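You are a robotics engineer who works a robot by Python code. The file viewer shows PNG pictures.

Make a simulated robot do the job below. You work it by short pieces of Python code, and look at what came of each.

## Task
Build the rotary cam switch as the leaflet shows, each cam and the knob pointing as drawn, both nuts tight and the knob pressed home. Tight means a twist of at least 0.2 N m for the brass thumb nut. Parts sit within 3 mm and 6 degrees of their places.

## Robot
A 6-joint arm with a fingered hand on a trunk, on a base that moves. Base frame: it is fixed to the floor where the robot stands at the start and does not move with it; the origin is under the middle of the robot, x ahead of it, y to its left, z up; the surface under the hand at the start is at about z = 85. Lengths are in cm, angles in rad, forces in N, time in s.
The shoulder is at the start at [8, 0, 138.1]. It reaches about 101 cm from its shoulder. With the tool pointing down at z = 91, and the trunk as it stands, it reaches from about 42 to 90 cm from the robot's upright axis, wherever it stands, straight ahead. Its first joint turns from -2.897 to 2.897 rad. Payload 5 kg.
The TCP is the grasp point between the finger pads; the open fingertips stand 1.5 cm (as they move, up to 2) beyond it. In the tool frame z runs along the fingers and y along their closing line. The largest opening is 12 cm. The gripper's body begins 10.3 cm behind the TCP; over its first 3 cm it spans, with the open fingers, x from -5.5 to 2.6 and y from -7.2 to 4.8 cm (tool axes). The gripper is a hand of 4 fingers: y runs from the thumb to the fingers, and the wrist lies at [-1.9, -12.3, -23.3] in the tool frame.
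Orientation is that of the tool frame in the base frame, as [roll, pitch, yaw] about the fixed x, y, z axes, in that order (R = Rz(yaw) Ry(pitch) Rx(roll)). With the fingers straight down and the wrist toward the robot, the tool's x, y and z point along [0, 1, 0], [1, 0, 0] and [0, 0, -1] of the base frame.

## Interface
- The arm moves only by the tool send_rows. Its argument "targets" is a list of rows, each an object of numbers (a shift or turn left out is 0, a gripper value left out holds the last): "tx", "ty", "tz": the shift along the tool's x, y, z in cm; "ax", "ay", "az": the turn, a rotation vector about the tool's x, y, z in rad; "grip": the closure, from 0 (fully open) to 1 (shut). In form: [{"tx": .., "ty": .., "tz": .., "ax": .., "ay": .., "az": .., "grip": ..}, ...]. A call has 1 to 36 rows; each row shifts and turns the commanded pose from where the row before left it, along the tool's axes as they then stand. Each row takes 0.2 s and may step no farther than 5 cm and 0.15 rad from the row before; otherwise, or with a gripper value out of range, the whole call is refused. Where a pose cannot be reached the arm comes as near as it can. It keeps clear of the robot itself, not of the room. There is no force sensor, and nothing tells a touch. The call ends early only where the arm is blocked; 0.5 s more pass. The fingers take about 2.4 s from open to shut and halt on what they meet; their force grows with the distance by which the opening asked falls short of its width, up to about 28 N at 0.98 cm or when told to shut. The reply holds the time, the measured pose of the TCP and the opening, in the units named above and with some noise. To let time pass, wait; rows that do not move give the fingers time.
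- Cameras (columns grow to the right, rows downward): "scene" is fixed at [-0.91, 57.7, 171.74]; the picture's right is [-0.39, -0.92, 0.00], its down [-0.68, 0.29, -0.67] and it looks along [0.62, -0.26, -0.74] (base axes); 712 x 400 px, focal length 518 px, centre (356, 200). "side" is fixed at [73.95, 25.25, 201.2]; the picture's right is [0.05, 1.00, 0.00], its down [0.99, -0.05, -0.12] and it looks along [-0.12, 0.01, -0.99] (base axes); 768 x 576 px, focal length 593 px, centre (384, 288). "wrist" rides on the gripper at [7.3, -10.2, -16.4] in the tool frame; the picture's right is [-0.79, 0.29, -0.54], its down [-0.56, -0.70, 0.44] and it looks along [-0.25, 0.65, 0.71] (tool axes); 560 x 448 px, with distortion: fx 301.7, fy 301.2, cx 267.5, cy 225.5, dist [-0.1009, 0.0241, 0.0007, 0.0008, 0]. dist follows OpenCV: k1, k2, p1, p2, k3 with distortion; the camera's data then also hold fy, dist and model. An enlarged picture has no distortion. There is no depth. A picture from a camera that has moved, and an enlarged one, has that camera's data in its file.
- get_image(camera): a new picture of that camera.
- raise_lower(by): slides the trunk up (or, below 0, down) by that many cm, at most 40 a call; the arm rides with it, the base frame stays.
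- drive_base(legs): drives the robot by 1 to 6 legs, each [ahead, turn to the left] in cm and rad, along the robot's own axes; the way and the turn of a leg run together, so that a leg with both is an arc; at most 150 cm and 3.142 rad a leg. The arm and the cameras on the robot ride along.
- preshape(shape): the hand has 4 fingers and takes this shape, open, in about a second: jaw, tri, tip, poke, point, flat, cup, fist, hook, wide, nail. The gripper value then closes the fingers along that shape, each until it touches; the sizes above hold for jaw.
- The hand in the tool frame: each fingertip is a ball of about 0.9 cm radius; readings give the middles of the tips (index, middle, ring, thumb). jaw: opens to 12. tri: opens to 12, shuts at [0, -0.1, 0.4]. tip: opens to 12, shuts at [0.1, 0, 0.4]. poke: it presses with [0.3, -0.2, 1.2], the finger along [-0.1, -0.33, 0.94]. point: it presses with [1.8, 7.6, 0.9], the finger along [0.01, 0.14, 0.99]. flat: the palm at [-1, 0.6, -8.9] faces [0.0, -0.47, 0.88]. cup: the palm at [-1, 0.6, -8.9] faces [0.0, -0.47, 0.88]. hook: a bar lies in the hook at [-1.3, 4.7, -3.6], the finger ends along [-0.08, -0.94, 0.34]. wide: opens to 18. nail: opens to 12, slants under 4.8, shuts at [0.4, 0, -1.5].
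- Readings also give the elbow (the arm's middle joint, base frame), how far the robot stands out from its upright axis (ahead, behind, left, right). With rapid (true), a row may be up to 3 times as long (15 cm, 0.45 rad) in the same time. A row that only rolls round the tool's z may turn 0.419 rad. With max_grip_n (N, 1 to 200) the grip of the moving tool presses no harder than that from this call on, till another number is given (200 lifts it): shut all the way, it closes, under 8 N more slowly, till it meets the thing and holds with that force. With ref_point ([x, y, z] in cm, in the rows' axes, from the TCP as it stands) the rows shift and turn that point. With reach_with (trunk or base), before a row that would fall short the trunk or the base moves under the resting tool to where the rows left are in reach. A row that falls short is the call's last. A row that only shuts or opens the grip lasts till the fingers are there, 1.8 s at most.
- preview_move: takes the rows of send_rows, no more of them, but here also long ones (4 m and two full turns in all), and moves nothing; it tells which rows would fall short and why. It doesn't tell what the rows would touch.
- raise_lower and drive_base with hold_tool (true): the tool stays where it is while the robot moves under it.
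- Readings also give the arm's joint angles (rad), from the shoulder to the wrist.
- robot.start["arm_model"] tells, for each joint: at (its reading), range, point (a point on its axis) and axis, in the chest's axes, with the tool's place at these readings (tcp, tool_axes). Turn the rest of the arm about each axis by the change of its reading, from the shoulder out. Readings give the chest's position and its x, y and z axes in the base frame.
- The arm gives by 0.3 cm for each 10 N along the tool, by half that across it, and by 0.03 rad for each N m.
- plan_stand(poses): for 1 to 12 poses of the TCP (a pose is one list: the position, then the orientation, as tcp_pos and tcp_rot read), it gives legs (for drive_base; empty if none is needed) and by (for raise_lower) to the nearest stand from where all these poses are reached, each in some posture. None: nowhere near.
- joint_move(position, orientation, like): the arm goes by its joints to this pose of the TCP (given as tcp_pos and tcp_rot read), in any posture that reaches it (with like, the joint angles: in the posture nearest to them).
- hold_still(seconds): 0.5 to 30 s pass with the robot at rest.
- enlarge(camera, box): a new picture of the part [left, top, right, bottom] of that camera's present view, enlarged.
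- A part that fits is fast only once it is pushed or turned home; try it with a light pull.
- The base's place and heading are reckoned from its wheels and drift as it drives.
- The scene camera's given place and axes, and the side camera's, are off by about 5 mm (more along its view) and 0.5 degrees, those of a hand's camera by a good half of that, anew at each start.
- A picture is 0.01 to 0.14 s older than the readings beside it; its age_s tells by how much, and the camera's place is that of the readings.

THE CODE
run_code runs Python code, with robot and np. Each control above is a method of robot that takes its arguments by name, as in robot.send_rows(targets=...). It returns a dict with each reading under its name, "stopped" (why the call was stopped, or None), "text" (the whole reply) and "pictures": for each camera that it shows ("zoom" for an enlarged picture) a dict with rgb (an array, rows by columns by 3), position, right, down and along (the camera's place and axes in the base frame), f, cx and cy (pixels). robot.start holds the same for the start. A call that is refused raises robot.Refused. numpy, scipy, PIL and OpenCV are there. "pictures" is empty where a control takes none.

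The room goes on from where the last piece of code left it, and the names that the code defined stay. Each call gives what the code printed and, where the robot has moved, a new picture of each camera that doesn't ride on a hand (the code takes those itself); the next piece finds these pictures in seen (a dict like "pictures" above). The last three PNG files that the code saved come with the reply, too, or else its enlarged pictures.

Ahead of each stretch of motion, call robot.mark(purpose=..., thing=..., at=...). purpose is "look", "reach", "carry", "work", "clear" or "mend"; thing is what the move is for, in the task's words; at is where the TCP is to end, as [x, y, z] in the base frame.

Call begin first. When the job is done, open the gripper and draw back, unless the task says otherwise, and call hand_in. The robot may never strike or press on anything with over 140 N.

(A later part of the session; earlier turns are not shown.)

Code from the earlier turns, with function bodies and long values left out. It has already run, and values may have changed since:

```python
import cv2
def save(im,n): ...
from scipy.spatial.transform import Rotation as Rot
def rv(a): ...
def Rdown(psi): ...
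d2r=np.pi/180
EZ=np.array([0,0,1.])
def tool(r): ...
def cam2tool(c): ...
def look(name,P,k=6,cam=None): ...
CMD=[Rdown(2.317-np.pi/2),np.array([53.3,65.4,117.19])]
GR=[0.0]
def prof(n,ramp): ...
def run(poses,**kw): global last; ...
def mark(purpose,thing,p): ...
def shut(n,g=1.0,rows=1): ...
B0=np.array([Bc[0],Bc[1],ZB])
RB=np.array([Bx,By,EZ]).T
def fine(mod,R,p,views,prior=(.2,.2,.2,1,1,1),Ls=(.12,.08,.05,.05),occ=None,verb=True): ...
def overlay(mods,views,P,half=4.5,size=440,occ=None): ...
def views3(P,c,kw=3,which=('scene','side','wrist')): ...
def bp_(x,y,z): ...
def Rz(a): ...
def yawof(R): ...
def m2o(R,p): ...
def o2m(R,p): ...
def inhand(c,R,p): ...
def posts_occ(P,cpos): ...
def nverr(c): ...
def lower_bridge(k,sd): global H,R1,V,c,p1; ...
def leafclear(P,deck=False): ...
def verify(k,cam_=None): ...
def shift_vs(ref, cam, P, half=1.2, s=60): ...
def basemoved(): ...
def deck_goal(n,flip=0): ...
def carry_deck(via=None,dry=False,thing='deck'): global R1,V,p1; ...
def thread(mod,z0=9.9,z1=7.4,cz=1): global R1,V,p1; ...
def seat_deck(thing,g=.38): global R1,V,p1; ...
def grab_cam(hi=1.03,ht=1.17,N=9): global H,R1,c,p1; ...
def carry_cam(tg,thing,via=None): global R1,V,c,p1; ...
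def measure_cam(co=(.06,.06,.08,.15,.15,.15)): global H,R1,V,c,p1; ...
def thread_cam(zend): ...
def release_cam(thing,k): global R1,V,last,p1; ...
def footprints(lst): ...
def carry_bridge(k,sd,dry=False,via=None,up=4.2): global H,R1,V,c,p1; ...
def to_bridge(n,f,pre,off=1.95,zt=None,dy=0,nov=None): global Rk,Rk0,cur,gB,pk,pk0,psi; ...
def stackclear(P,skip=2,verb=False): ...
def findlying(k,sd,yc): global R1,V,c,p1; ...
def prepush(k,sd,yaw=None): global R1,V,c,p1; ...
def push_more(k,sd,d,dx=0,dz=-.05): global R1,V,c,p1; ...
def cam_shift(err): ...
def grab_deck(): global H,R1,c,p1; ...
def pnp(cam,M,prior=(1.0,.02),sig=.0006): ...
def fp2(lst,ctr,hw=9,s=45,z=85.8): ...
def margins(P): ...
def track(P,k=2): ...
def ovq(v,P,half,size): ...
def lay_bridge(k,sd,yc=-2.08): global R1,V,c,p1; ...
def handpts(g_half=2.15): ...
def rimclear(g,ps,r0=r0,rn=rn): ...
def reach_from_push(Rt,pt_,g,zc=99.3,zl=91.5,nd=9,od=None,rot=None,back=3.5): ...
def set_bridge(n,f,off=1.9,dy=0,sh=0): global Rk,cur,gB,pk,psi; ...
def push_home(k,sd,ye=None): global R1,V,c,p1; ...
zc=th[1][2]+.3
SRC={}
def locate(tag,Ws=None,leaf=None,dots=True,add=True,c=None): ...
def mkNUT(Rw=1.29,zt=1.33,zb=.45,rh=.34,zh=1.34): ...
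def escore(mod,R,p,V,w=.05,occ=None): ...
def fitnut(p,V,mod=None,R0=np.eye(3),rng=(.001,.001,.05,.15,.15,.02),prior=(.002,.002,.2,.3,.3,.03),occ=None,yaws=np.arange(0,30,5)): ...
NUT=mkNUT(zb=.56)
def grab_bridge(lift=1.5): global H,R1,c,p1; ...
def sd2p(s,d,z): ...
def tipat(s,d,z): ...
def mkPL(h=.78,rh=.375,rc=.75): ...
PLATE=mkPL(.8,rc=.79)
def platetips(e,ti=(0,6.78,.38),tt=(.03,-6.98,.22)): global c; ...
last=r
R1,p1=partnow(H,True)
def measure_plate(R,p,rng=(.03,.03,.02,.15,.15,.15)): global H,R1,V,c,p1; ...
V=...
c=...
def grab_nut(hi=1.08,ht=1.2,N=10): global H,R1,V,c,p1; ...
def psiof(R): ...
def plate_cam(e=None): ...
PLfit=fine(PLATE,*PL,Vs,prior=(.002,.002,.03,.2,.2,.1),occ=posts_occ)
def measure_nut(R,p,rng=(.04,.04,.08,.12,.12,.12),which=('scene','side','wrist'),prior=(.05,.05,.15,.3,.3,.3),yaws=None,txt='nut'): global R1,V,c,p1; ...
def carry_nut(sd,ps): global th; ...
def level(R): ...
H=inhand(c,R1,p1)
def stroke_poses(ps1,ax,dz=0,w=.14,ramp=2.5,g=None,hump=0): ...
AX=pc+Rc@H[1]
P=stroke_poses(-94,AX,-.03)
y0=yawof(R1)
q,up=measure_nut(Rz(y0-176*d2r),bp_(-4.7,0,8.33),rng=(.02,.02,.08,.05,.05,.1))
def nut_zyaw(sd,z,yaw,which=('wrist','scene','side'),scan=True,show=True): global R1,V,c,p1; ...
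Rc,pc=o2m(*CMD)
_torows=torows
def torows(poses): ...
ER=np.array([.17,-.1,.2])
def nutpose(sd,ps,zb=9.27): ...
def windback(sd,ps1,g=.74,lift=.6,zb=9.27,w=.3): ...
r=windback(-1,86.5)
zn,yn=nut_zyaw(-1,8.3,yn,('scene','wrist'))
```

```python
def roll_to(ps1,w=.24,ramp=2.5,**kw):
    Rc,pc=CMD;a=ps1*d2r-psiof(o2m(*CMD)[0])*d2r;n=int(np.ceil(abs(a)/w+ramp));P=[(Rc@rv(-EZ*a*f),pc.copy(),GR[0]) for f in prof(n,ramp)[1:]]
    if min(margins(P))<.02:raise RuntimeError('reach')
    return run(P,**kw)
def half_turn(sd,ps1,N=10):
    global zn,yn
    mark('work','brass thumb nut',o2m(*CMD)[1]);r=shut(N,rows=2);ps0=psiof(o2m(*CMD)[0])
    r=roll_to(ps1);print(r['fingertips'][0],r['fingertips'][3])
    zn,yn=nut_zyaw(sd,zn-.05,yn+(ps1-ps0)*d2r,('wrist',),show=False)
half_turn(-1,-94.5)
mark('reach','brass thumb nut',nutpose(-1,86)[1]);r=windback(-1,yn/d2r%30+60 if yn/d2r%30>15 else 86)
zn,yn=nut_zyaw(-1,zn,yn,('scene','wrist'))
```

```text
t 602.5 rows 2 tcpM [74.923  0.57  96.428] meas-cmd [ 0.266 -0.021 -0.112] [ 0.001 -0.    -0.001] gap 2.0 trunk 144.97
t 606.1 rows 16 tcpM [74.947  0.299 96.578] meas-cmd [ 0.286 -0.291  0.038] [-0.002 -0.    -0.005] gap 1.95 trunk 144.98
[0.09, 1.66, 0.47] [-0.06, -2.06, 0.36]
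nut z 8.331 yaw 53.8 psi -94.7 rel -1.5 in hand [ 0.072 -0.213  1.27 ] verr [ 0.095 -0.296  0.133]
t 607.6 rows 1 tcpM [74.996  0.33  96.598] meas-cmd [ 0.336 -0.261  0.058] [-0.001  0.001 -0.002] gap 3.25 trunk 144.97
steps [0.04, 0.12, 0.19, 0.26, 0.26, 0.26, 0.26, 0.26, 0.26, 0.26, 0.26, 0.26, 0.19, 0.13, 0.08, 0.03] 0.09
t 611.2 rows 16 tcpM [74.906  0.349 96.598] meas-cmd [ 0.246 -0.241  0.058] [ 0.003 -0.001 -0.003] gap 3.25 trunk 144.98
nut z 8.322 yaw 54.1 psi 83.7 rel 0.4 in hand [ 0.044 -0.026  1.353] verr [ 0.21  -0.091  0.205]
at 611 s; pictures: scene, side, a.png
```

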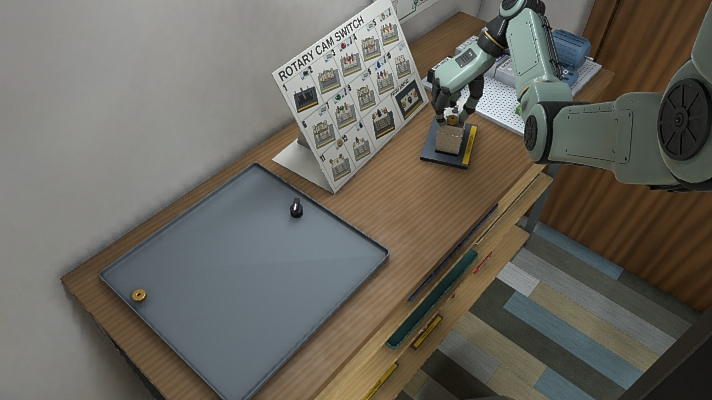

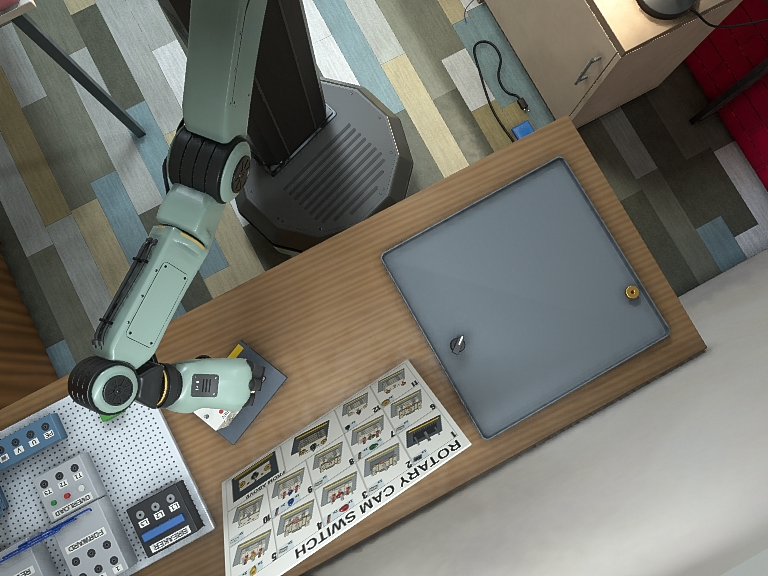

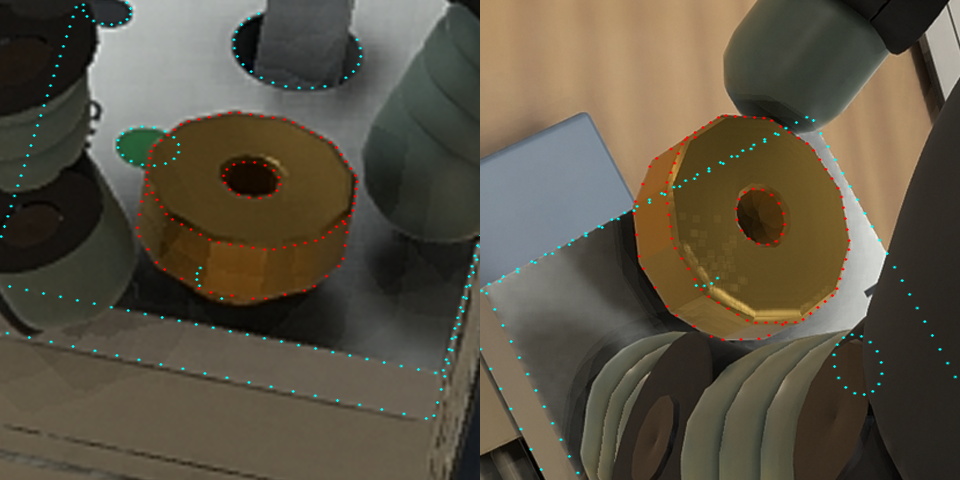

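```python
def flat_near(ps):return ps+((yn/d2r-ps+15)%30-15)
def cycle(sd,lo,hi,N=10):
    global zn,yn
    z0=zn;y0=yn;ps0=psiof(o2m(*CMD)[0]);half_turn(sd,lo,N);lag=((yn-y0)/d2r-(lo-ps0)+15)%30-15
    mark('reach','brass thumb nut',nutpose(sd,hi)[1]);t=flat_near(hi);t=min(max(t,hi-6),hi+3);windback(sd,t)
    zn,yn=nut_zyaw(sd,zn,yn,('scene','wrist'));print('== dz',round(zn-z0,3),'lag',round(lag,1),'z',round(zn,3));return zn-z0,lag
for i in range(4):
    dz,lag=cycle(-1,-96,84)
    if dz>-.02 or abs(lag)>7 or zn<8.13:break
```

```text
t 612.9 rows 2 tcpM [74.933  0.569 96.689] meas-cmd [ 0.276 -0.021  0.148] [ 0.004 -0.001 -0.003] gap 1.86 trunk 144.98
t 616.5 rows 16 tcpM [75.068  0.251 96.728] meas-cmd [ 0.406 -0.341  0.188] [-0.006 -0.003  0.002] gap 1.79 trunk 144.97
[0.08, 1.66, 0.56] [-0.21, -2.12, 0.35]
nut z 8.289 yaw -124.5 psi -95.9 rel 1.4 in hand [ 0.046 -0.196  1.405] verr [ 0.107 -0.277  0.226]
t 618.0 rows 1 tcpM [75.085  0.412 96.488] meas-cmd [ 0.426 -0.181 -0.052] [-0.004 -0.002  0.007] gap 3.2 trunk 144.98
steps [0.04, 0.12, 0.2, 0.26, 0.26, 0.26, 0.26, 0.26, 0.26, 0.26, 0.26, 0.26, 0.2, 0.13, 0.08, 0.03] 0.08
t 621.5 rows 16 tcpM [74.955  0.409 96.728] meas-cmd [ 0.296 -0.181  0.188] [ 0.004 -0.002  0.001] gap 3.21 trunk 144.98
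nut z 8.283 yaw -124.6 psi 85.5 rel -0.1 in hand [ 0.073 -0.     1.526] verr [ 0.229 -0.114  0.339]
== dz -0.039 lag 1.1 z 8.283
t 623.2 rows 2 tcpM [74.925  0.419 96.588] meas-cmd [ 0.266 -0.171  0.048] [ 0.004 -0.003 -0.   ] gap 1.73 trunk 144.98
t 627.4 rows 16 tcpM [74.965  0.41  96.648] meas-cmd [ 0.306 -0.181  0.108] [ 0.001  0.001 -0.001] gap 1.87 trunk 144.98
[0.07, 1.67, 0.49] [-0.03, -1.98, 0.34]
nut z 8.23 yaw 53.6 psi -96.1 rel -0.3 in hand [ 0.076 -0.157  1.461] verr [ 0.085 -0.245  0.221]
t 628.9 rows 1 tcpM [75.042  0.611 96.559] meas-cmd [0.386 0.019 0.018] [ 0.004 -0.001  0.001] gap 3.54 trunk 144.97
steps [0.04, 0.12, 0.2, 0.26, 0.26, 0.26, 0.26, 0.26, 0.26, 0.26, 0.26, 0.26, 0.2, 0.13, 0.08, 0.03] 0.09
t 632.4 rows 16 tcpM [74.984  0.5   96.538] meas-cmd [ 0.326 -0.091 -0.002] [ 0.001 -0.     0.003] gap 3.51 trunk 144.97
nut z 8.221 yaw 54.3 psi 83.6 rel 0.7 in hand [ 0.163 -0.172  1.365] verr [0.343 0.044 0.117]
== dz -0.062 lag -0.4 z 8.221
t 634.5 rows 2 tcpM [74.994  0.47  96.568] meas-cmd [ 0.336 -0.121  0.028] [0.002 0.001 0.002] gap 1.93 trunk 144.97
t 638.1 rows 16 tcpM [74.945  0.399 96.718] meas-cmd [ 0.286 -0.191  0.178] [-0.003 -0.005 -0.002] gap 1.66 trunk 144.97
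[0.16, 1.8, 0.45] [-0.05, -2.03, 0.4]
nut z 8.187 yaw -124.2 psi -96.0 rel 1.8 in hand [ 0.094 -0.167  1.431] verr [ 0.08  -0.246  0.149]
t 639.6 rows 1 tcpM [74.982  0.6   96.649] meas-cmd [0.326 0.009 0.108] [-0.001 -0.002  0.002] gap 3.04 trunk 144.97
steps [0.04, 0.12, 0.2, 0.26, 0.26, 0.26, 0.26, 0.26, 0.26, 0.26, 0.26, 0.26, 0.2, 0.13, 0.08, 0.03] 0.08
t 643.3 rows 16 tcpM [74.972  0.63  96.629] meas-cmd [0.316 0.039 0.088] [0.003 0.001 0.004] gap 2.98 trunk 144.97
nut z 8.183 yaw -124.1 psi 85.9 rel 0.0 in hand [ 0.139 -0.093  1.465] verr [ 0.305 -0.023  0.178]
== dz -0.038 lag 1.0 z 8.183
t 645.3 rows 2 tcpM [75.002  0.651 96.609] meas-cmd [0.346 0.059 0.068] [0.002 0.002 0.002] gap 1.88 trunk 144.97
t 649.0 rows 16 tcpM [74.974  0.48  96.528] meas-cmd [ 0.316 -0.111 -0.012] [-0.005 -0.006  0.   ] gap 1.97 trunk 144.97
[0.08, 1.82, 0.51] [-0.19, -1.99, 0.32]
nut z 8.141 yaw 56.7 psi -96.0 rel 2.7 in hand [ 0.049 -0.156  1.464] verr [ 0.112 -0.24   0.135]
t 650.6 rows 1 tcpM [75.044  0.491 96.608] meas-cmd [ 0.386 -0.101  0.068] [ 0.001 -0.001  0.003] gap 3.14 trunk 144.97
steps [0.04, 0.12, 0.2, 0.27, 0.27, 0.27, 0.27, 0.27, 0.27, 0.27, 0.27, 0.27, 0.2, 0.13, 0.08, 0.03] 0.08
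t 654.6 rows 16 tcpM [74.995  0.44  96.598] meas-cmd [ 0.336 -0.151  0.058] [-0.005 -0.001 -0.002] gap 3.17 trunk 144.98
nut z 8.134 yaw 55.4 psi 86.7 rel -1.3 in hand [ 0.093 -0.007  1.604] verr [ 0.247 -0.092  0.267]
== dz -0.049 lag 2.6 z 8.134
at 655 s; pictures: scene, side, a.png
```

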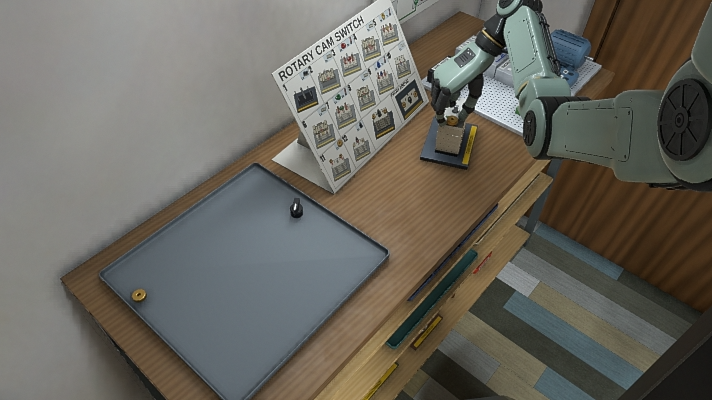

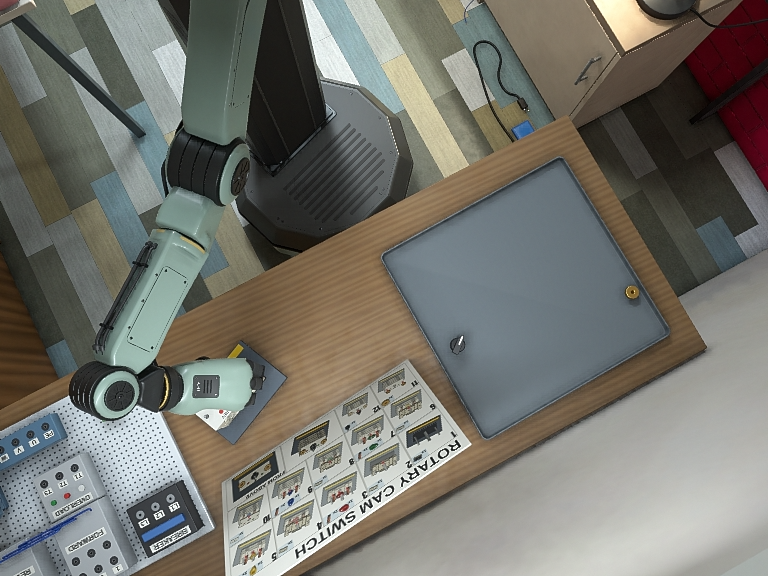

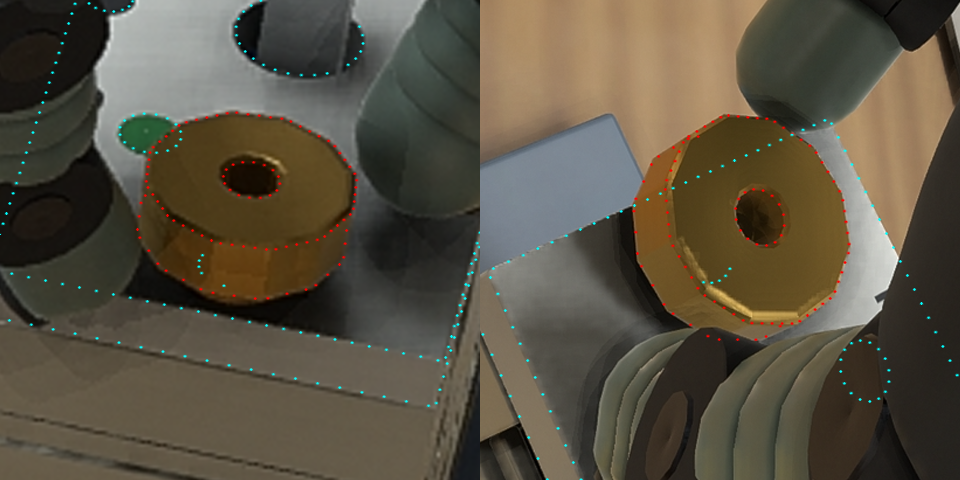

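```python
ER=np.array([.19,-.12,.24])
dz,lag=cycle(-1,-96,84)
```

```text
t 656.3 rows 2 tcpM [74.924  0.509 96.668] meas-cmd [ 0.266 -0.081  0.128] [-0.005 -0.001 -0.002] gap 1.93 trunk 144.97
t 659.9 rows 16 tcpM [75.006  0.38  96.558] meas-cmd [ 0.346 -0.211  0.018] [-0.001 -0.003  0.   ] gap 1.89 trunk 144.98
[0.12, 1.74, 0.51] [-0.11, -2.0, 0.35]
nut z 8.079 yaw -125.1 psi -96.0 rel 0.9 in hand [ 0.067 -0.159  1.562] verr [ 0.092 -0.244  0.171]
t 661.4 rows 1 tcpM [74.893  0.529 96.458] meas-cmd [ 0.236 -0.061 -0.082] [0.002 0.004 0.001] gap 3.1 trunk 144.98
steps [0.04, 0.12, 0.2, 0.26, 0.26, 0.26, 0.26, 0.26, 0.26, 0.26, 0.26, 0.26, 0.2, 0.13, 0.08, 0.03] 0.09
t 664.9 rows 16 tcpM [74.853  0.529 96.438] meas-cmd [ 0.215 -0.081 -0.062] [ 0.001 -0.     0.005] gap 3.1 trunk 144.98
nut z 8.074 yaw -126.3 psi 85.0 rel -1.3 in hand [ 0.058 -0.085  1.528] verr [ 0.231 -0.043  0.173]
== dz -0.059 lag 2.2 z 8.074
at 665 s; pictures: scene, side, a.png
```

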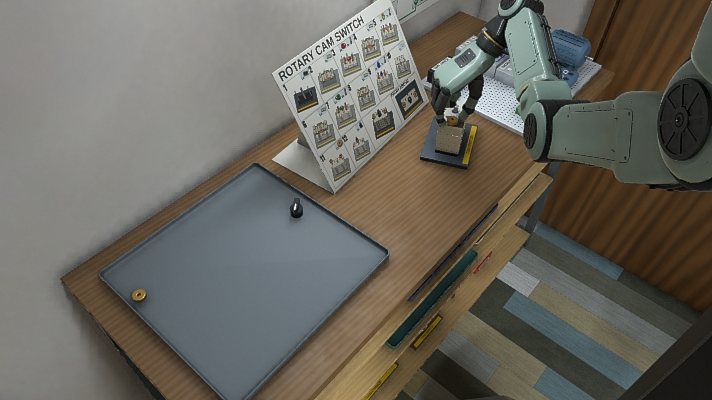

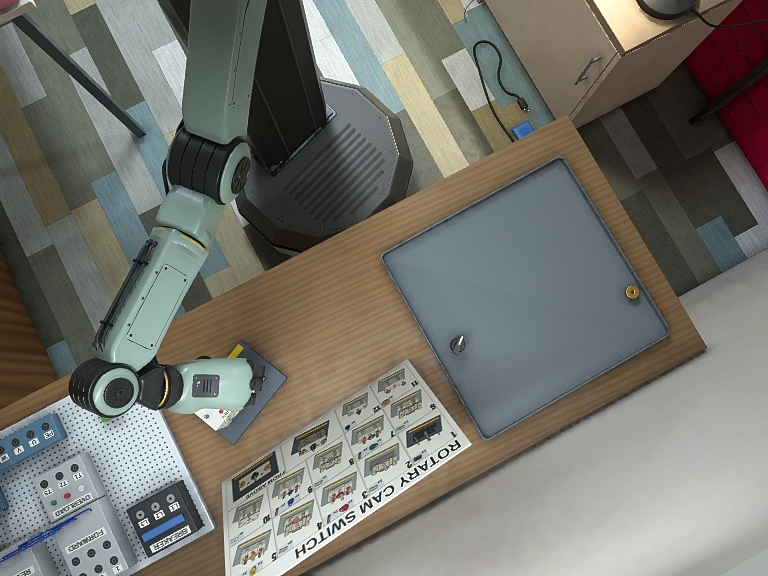

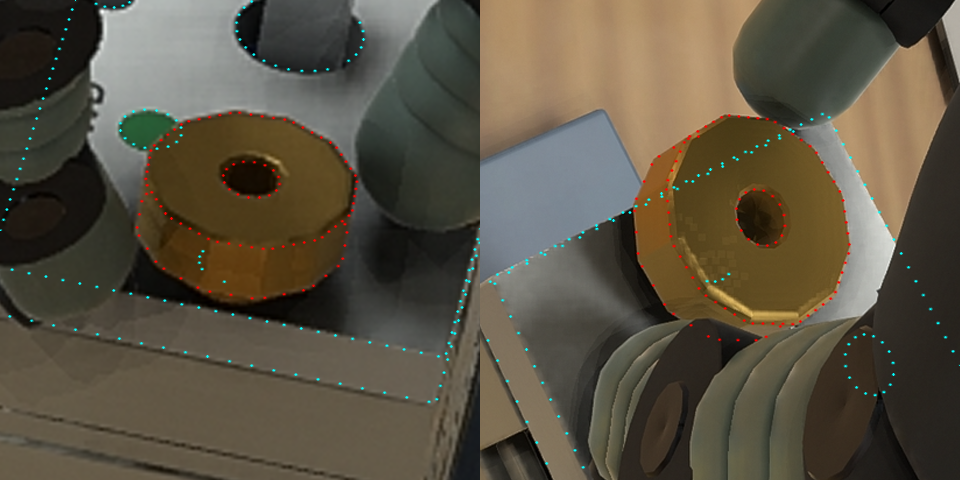

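```python
def firm_step(sd,dps,w=.14):
    global zn,yn
    ps0=psiof(o2m(*CMD)[0]);r=roll_to(ps0-dps,w=w,ramp=1.5);y0=yn
    zn,yn=nut_zyaw(sd,zn,yn-dps*d2r,('wrist','scene'));lag=((yn-y0)/d2r+dps+15)%30-15
    print('   tips',r['fingertips'][0],r['fingertips'][3],'gap',r['finger_gap'],'lag',round(lag,1),'hand-cmd yaw',round(psiof(cam2tool(c)[0])-psiof(o2m(*CMD)[0]),2));return lag
mark('work','brass thumb nut',o2m(*CMD)[1]);r=shut(28,rows=3);print(r['fingertips'])
zn,yn=nut_zyaw(-1,zn,yn,('scene','wrist'))
for i in range(4):
    lag=firm_step(-1,40)
    if abs(lag)>4:break
```

```text
t 666.6 rows 3 tcpM [74.903  0.56  96.428] meas-cmd [ 0.265 -0.051 -0.072] [ 0.003  0.002 -0.   ] gap 1.62 trunk 144.97
[[0.36, 1.66, 0.43], [-1.09, -0.39, -6.77], [-3.28, -0.71, -7.5], [-0.14, -1.86, 0.33]]
nut z 8.081 yaw -121.7 psi 84.9 rel 3.4 in hand [ 0.113 -0.134  1.521] verr [ 0.297 -0.014  0.173]
t 668.4 rows 7 tcpM [74.933  0.55  96.448] meas-cmd [ 0.295 -0.061 -0.052] [0.005 0.002 0.001] gap 1.56 trunk 145.06
nut z 8.066 yaw -158.2 psi 44.8 rel 7.1 in hand [-0.244 -0.059  1.635] verr [0.039 0.111 0.267]
   tips [0.08, 1.68, 0.52] [0.06, -2.01, 0.29] gap 1.56 lag 3.6 hand-cmd yaw -0.14
t 670.0 rows 7 tcpM [75.034  0.481 96.608] meas-cmd [ 0.395 -0.131  0.108] [ 0.006 -0.003  0.002] gap 1.43 trunk 145.05
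nut z 8.134 yaw 150.6 psi 5.1 rel -4.4 in hand [ 0.179 -0.189  1.495] verr [ 0.327 -0.186  0.202]
   tips [0.08, 1.68, 0.52] [0.23, -1.94, 0.33] gap 1.43 lag -11.2 hand-cmd yaw 0.16
at 670 s; pictures: scene, side, a.png
```

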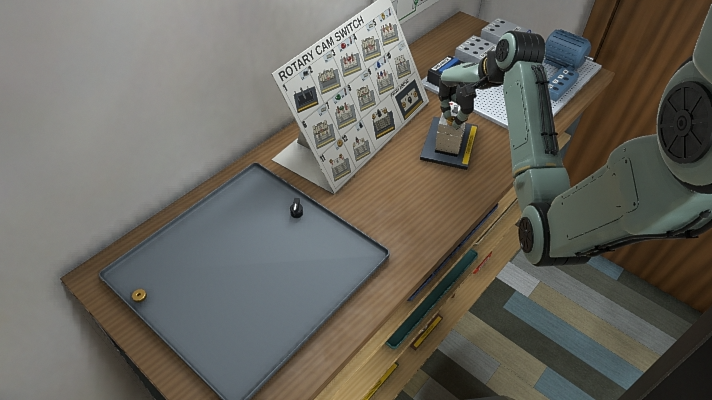

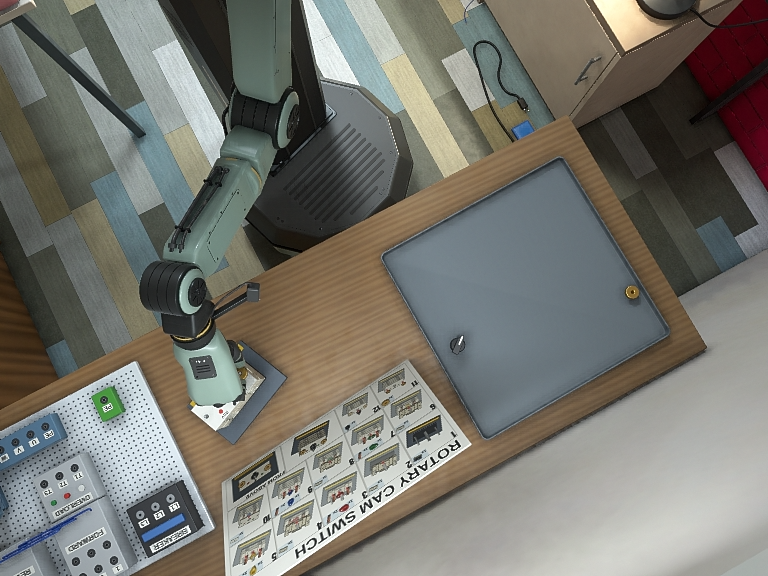

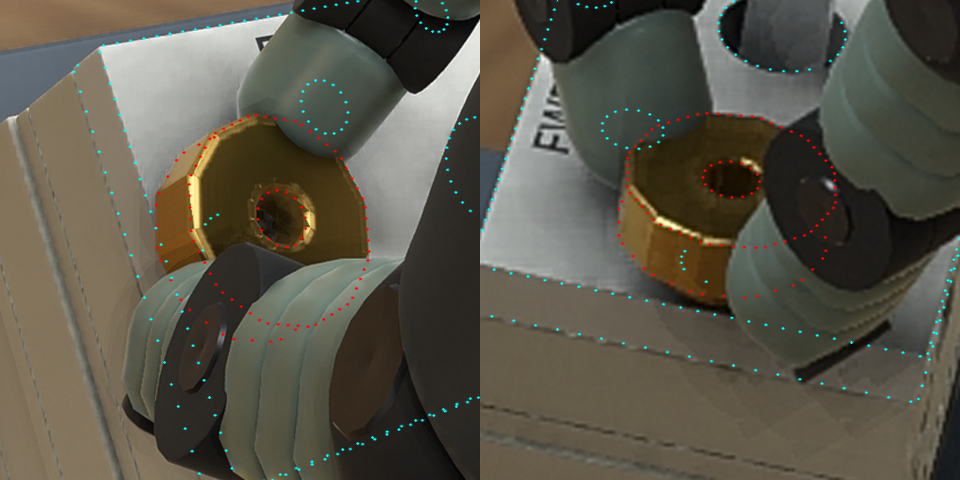

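```python
import inspect
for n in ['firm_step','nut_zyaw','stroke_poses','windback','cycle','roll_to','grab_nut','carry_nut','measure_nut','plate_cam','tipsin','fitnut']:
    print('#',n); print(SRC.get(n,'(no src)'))
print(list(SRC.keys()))
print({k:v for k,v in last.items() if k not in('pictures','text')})
w=robot.get_image(camera='wrist')
from PIL import Image
Image.fromarray(w['pictures']['wrist']['rgb']).save('w.png')
```

```text
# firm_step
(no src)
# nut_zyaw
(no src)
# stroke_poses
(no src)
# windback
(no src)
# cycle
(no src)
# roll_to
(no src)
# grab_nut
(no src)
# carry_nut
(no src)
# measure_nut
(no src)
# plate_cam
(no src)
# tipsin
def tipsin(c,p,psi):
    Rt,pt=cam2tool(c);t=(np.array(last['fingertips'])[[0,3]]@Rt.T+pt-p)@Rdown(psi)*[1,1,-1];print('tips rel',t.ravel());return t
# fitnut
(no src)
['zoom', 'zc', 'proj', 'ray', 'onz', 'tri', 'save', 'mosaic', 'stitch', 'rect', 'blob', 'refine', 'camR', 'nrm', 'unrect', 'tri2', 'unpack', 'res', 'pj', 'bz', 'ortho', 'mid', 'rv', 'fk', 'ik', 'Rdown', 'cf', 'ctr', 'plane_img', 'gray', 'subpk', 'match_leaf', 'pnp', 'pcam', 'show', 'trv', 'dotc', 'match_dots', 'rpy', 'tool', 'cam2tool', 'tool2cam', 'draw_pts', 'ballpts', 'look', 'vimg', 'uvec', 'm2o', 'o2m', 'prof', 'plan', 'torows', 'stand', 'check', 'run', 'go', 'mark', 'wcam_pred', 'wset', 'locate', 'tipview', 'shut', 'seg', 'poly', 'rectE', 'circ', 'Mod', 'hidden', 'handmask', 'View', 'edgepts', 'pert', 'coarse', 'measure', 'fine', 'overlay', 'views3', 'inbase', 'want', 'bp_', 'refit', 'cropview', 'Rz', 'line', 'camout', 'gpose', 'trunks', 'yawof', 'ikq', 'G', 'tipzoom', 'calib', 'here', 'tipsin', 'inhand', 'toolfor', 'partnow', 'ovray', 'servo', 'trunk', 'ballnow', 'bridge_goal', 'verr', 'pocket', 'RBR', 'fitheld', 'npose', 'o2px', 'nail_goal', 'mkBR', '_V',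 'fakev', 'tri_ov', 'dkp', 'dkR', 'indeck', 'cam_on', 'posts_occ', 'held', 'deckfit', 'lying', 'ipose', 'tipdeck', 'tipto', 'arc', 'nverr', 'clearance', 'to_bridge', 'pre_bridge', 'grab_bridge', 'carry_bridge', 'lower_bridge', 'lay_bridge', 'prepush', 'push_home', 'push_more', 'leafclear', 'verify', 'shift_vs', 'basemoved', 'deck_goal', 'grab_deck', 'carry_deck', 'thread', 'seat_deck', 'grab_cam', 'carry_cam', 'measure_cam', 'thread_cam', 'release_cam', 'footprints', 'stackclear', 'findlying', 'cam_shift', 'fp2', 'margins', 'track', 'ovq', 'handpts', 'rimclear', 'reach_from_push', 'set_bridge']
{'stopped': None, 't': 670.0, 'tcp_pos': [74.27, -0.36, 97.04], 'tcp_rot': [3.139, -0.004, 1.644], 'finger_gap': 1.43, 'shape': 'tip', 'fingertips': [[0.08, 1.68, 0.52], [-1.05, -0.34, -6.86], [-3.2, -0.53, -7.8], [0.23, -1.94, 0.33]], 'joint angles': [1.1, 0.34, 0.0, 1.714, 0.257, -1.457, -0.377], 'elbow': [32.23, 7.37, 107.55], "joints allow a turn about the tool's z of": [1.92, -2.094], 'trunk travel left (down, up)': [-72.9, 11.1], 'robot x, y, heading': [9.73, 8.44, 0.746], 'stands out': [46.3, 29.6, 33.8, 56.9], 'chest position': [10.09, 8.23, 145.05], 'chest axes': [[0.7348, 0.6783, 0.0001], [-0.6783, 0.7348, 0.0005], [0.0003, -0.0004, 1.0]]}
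at 670 s; pictures: w.png
```

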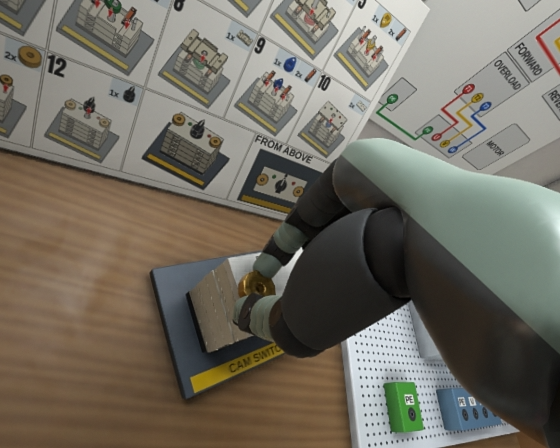

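```python
for n in ['views3','zoom','zc','View','fine','coarse','Mod','cam_on','cam_shift','shut','run','go','basemoved','shift_vs','overlay']:
    print(SRC[n])
Image.fromarray(w['pictures']['wrist']['rgb']).save('w.png')
```

```text
at 670 s; pictures: w.png
```

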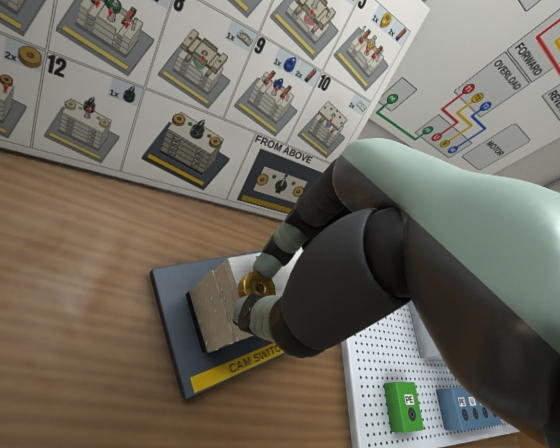

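```python
print(SRC['look'])
c=cam_shift(tool(last)[1]-CMD[1])
Vv=views3(bp_(-4.7,0,9),c,5)
im0=overlay([],Vv,bp_(-4.7,0,9),2.6,500);save(im0,'a.png')
print(zn,yn,AX)
```

```text
8.1344922001703 2.6287280620094124 [74.621  0.538 95.111]
at 670 s; pictures: a.png
```

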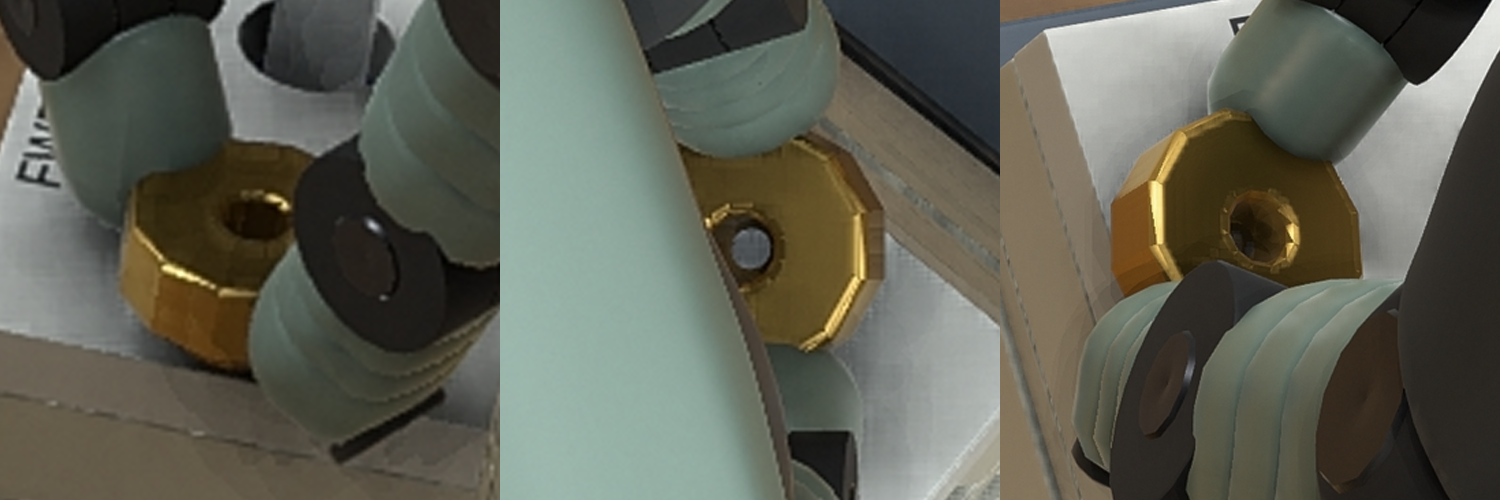

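```python
def wz(k=6):
    return zc('wrist',257,287,k)['rgb']
def sz():
    return look('side',bp_(sdn*4.7,0,9.4),6)[1]['rgb']
def scz():
    return look('scene',bp_(sdn*4.7,0,8.8),6)[1]['rgb']
def cc(im,h=170):
    H_,W_=im.shape[:2];return cv2.resize(im[H_//2-h:H_//2+h,W_//2-h:W_//2+h],(400,400),interpolation=cv2.INTER_CUBIC)
sdn=-1
def snap():return np.hstack([cc(wz(),200),cc(scz(),110),cc(sz(),110)])
SN=[snap()]
mark('work','brass thumb nut',tool(last)[1])
r=roll_to(psiof(o2m(*CMD)[0])-40,w=.14,ramp=1.5);print(r['fingertips'],psiof(o2m(*CMD)[0]))
SN.append(snap());save(np.vstack(SN[-2:]),'a.png')
```

```text
t 671.6 rows 7 tcpM [75.024  0.521 96.578] meas-cmd [ 0.385 -0.091  0.078] [-0.    -0.007  0.004] gap 1.59 trunk 145.05
[[0.19, 1.7, 0.46], [-1.05, -0.34, -6.86], [-3.2, -0.53, -7.8], [0.07, -1.95, 0.27]] -35.09929013392735
at 672 s; pictures: scene, side, a.png
```

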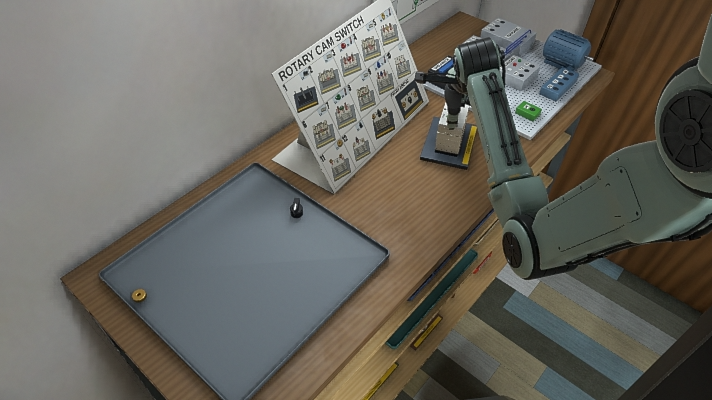

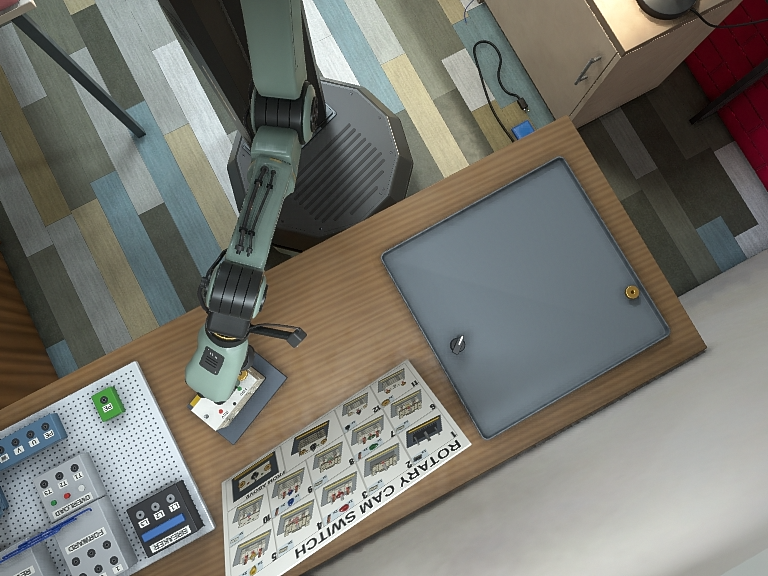

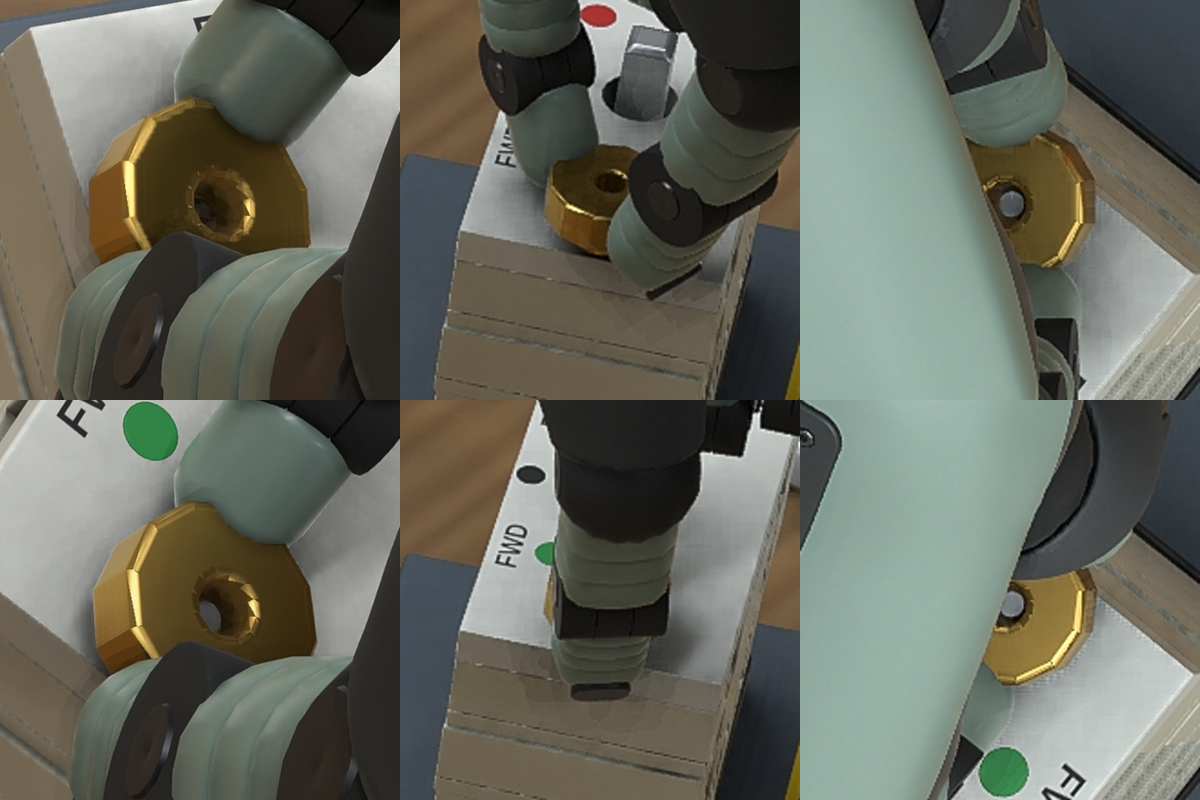

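```python
r=roll_to(-85,w=.14,ramp=1.5);print(r['fingertips'],psiof(o2m(*CMD)[0]))
SN.append(snap());save(np.vstack(SN[-2:]),'a.png')
zn,yn=nut_zyaw(-1,8.06,yn-90*d2r,('wrist','scene','side'),show=False)
```

```text
t 673.4 rows 8 tcpM [75.014  0.491 96.558] meas-cmd [ 0.375 -0.121  0.058] [-0.002 -0.005  0.002] gap 1.55 trunk 145.05
[[0.22, 1.44, 0.39], [-1.05, -0.34, -6.86], [-3.2, -0.53, -7.8], [-0.06, -1.67, 0.18]] -85.0
nut z 8.068 yaw 65.5 psi -84.5 rel 0.1 in hand [ 0.029 -0.119  1.584] verr [ 0.169 -0.196  0.222]
at 673 s; pictures: scene, side, a.png
```

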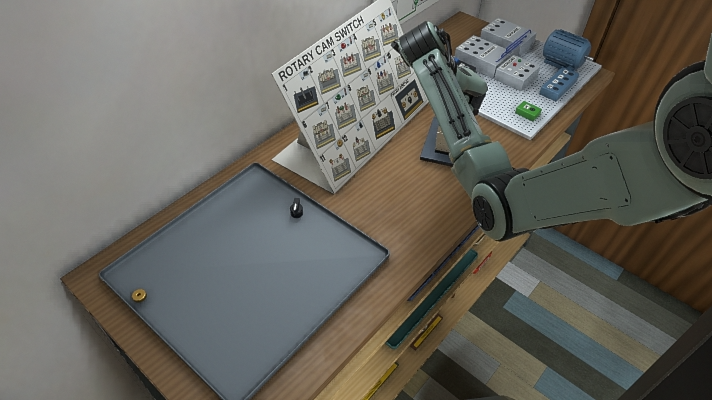

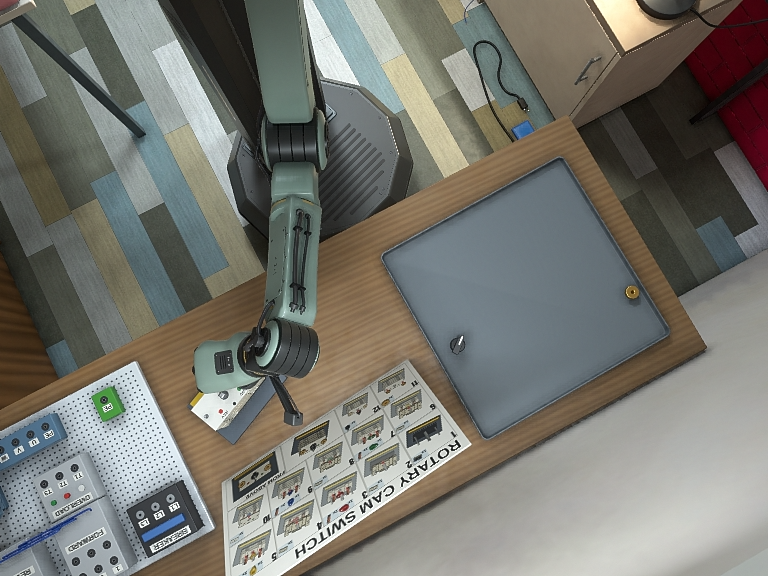

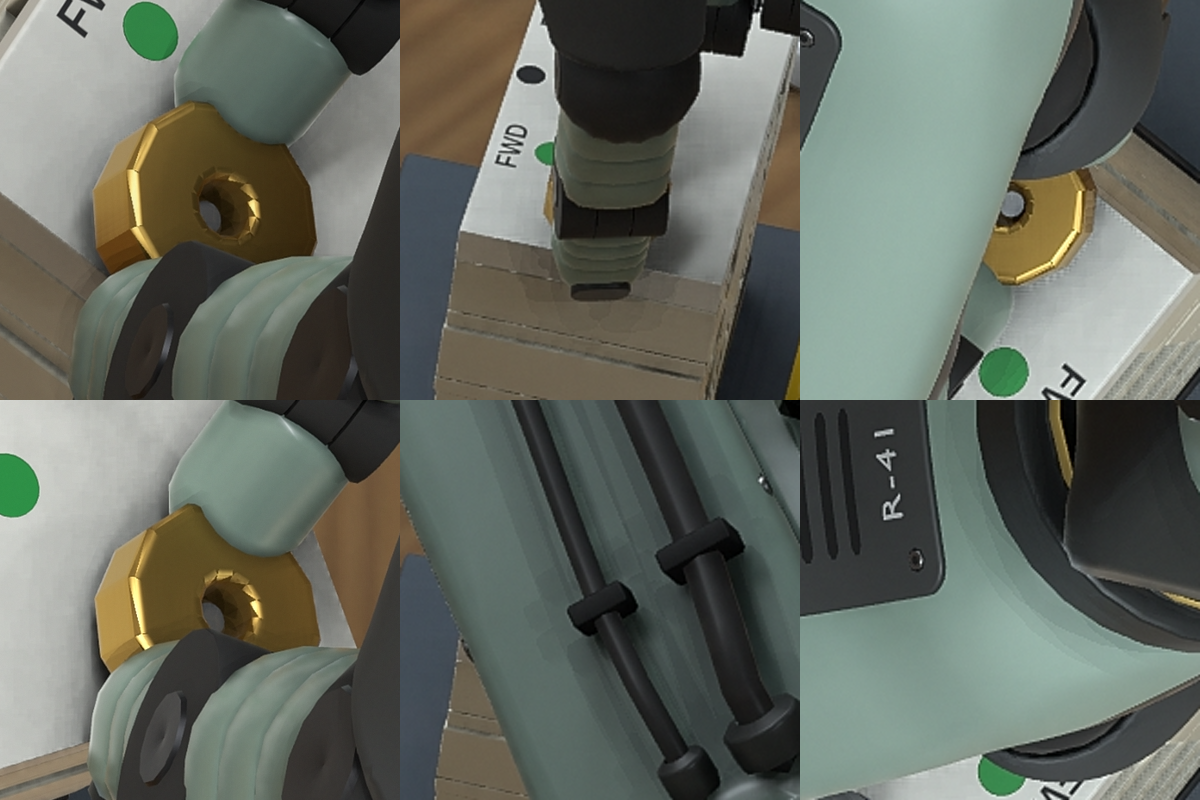

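```python
for i in range(3):
    w=robot.get_image(camera='wrist');print(w.get('fingertips'),w.get('finger_gap'))
y_a=yn
r=roll_to(-96,w=.1,ramp=1.2);print(r['fingertips'],psiof(o2m(*CMD)[0]))
SN.append(snap())
zn,yn=nut_zyaw(-1,8.06,yn-5*d2r,('wrist',),show=False);print((yn-y_a)/d2r)
save(np.vstack([np.hstack([s[:,:400] for s in SN[-2:]]),overlay([(NUT,R1,p1),(PLATE,*PLfit)],V,p1+EZ*.4,3,800,occ=posts_occ)]),'a.png')
```

```text
None None
None None
None None
t 674.5 rows 4 tcpM [74.994  0.5   96.568] meas-cmd [ 0.355 -0.111  0.068] [-0.001  0.003  0.004] gap 1.54 trunk 145.04
[[0.19, 1.5, 0.49], [-1.05, -0.34, -6.86], [-3.2, -0.53, -7.8], [-0.06, -1.67, 0.18]] -96.0
nut z 8.008 yaw 54.1 psi -95.5 rel -0.5 in hand [ 0.056 -0.121  1.583] verr [ 0.129 -0.225  0.162]
-11.436869449624016
at 674 s; pictures: scene, side, a.png
```

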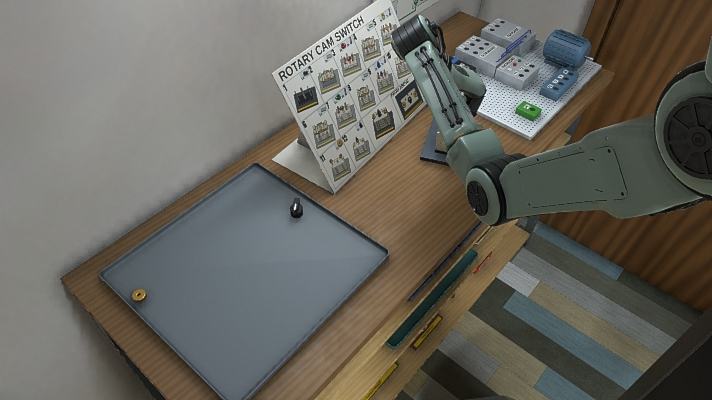

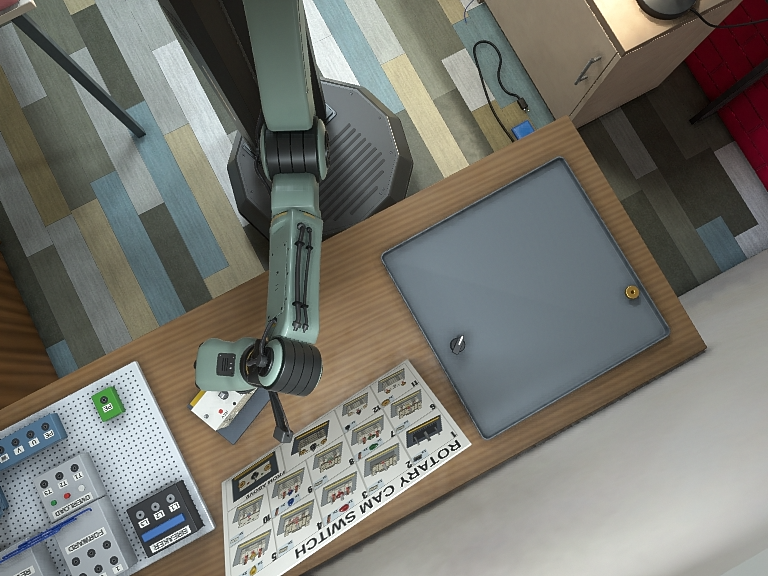

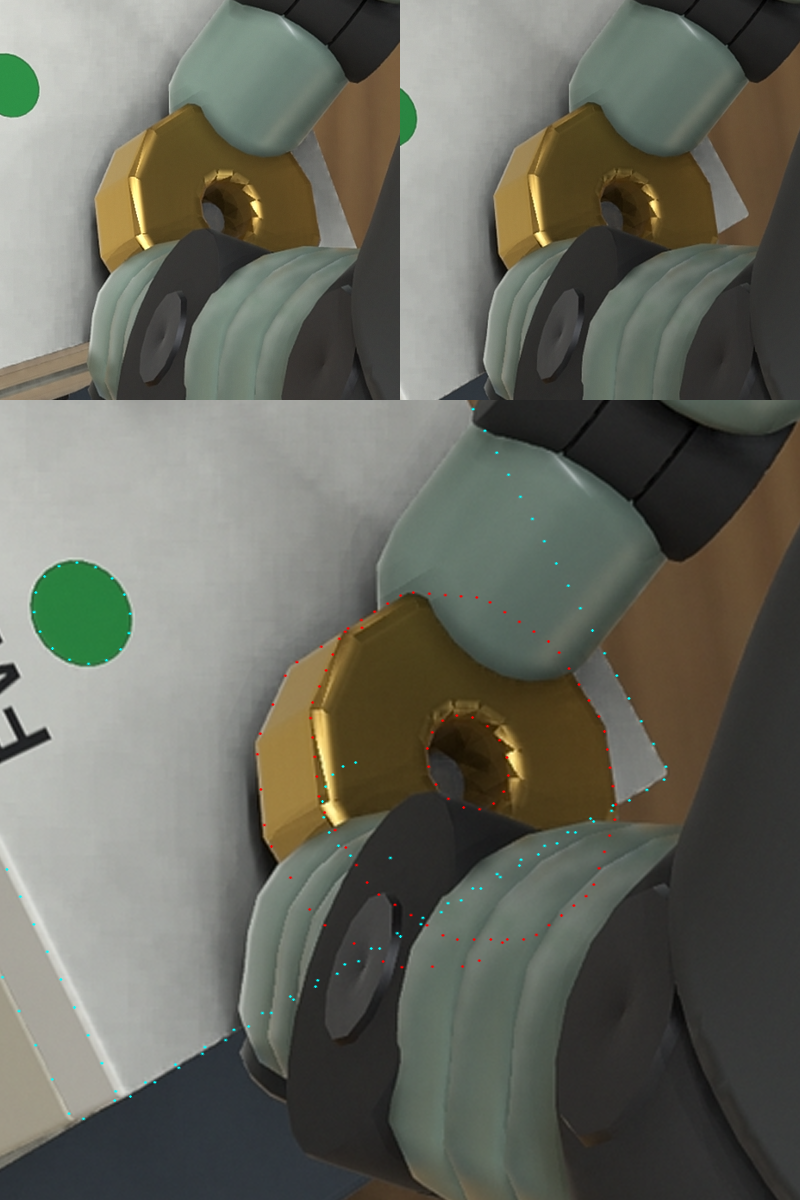

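```python
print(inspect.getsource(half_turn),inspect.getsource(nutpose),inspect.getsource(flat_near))
mark('reach','brass thumb nut',nutpose(-1,84)[1]);t=flat_near(84);print(t);t=min(max(t,78),87)
windback(-1,t,zb=9.24)
zn,yn=nut_zyaw(-1,8.03,yn,('scene','wrist'))
```

```text
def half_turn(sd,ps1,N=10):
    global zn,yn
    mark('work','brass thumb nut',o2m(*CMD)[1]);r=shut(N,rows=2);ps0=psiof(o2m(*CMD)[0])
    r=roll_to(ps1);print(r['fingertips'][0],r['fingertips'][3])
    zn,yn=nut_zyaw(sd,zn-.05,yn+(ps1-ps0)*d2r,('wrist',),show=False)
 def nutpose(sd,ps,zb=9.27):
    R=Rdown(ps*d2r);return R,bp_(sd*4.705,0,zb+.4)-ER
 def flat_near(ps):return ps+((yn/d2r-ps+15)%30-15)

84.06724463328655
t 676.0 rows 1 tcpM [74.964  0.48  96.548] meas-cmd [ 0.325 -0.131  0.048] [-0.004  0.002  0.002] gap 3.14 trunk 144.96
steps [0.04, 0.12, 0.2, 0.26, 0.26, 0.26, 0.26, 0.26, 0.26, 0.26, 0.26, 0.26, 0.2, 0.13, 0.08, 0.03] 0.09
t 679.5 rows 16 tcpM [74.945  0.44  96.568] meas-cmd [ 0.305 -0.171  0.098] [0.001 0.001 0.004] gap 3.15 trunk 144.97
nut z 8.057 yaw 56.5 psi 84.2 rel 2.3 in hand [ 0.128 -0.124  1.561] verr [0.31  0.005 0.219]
at 680 s; pictures: scene, side, a.png
```

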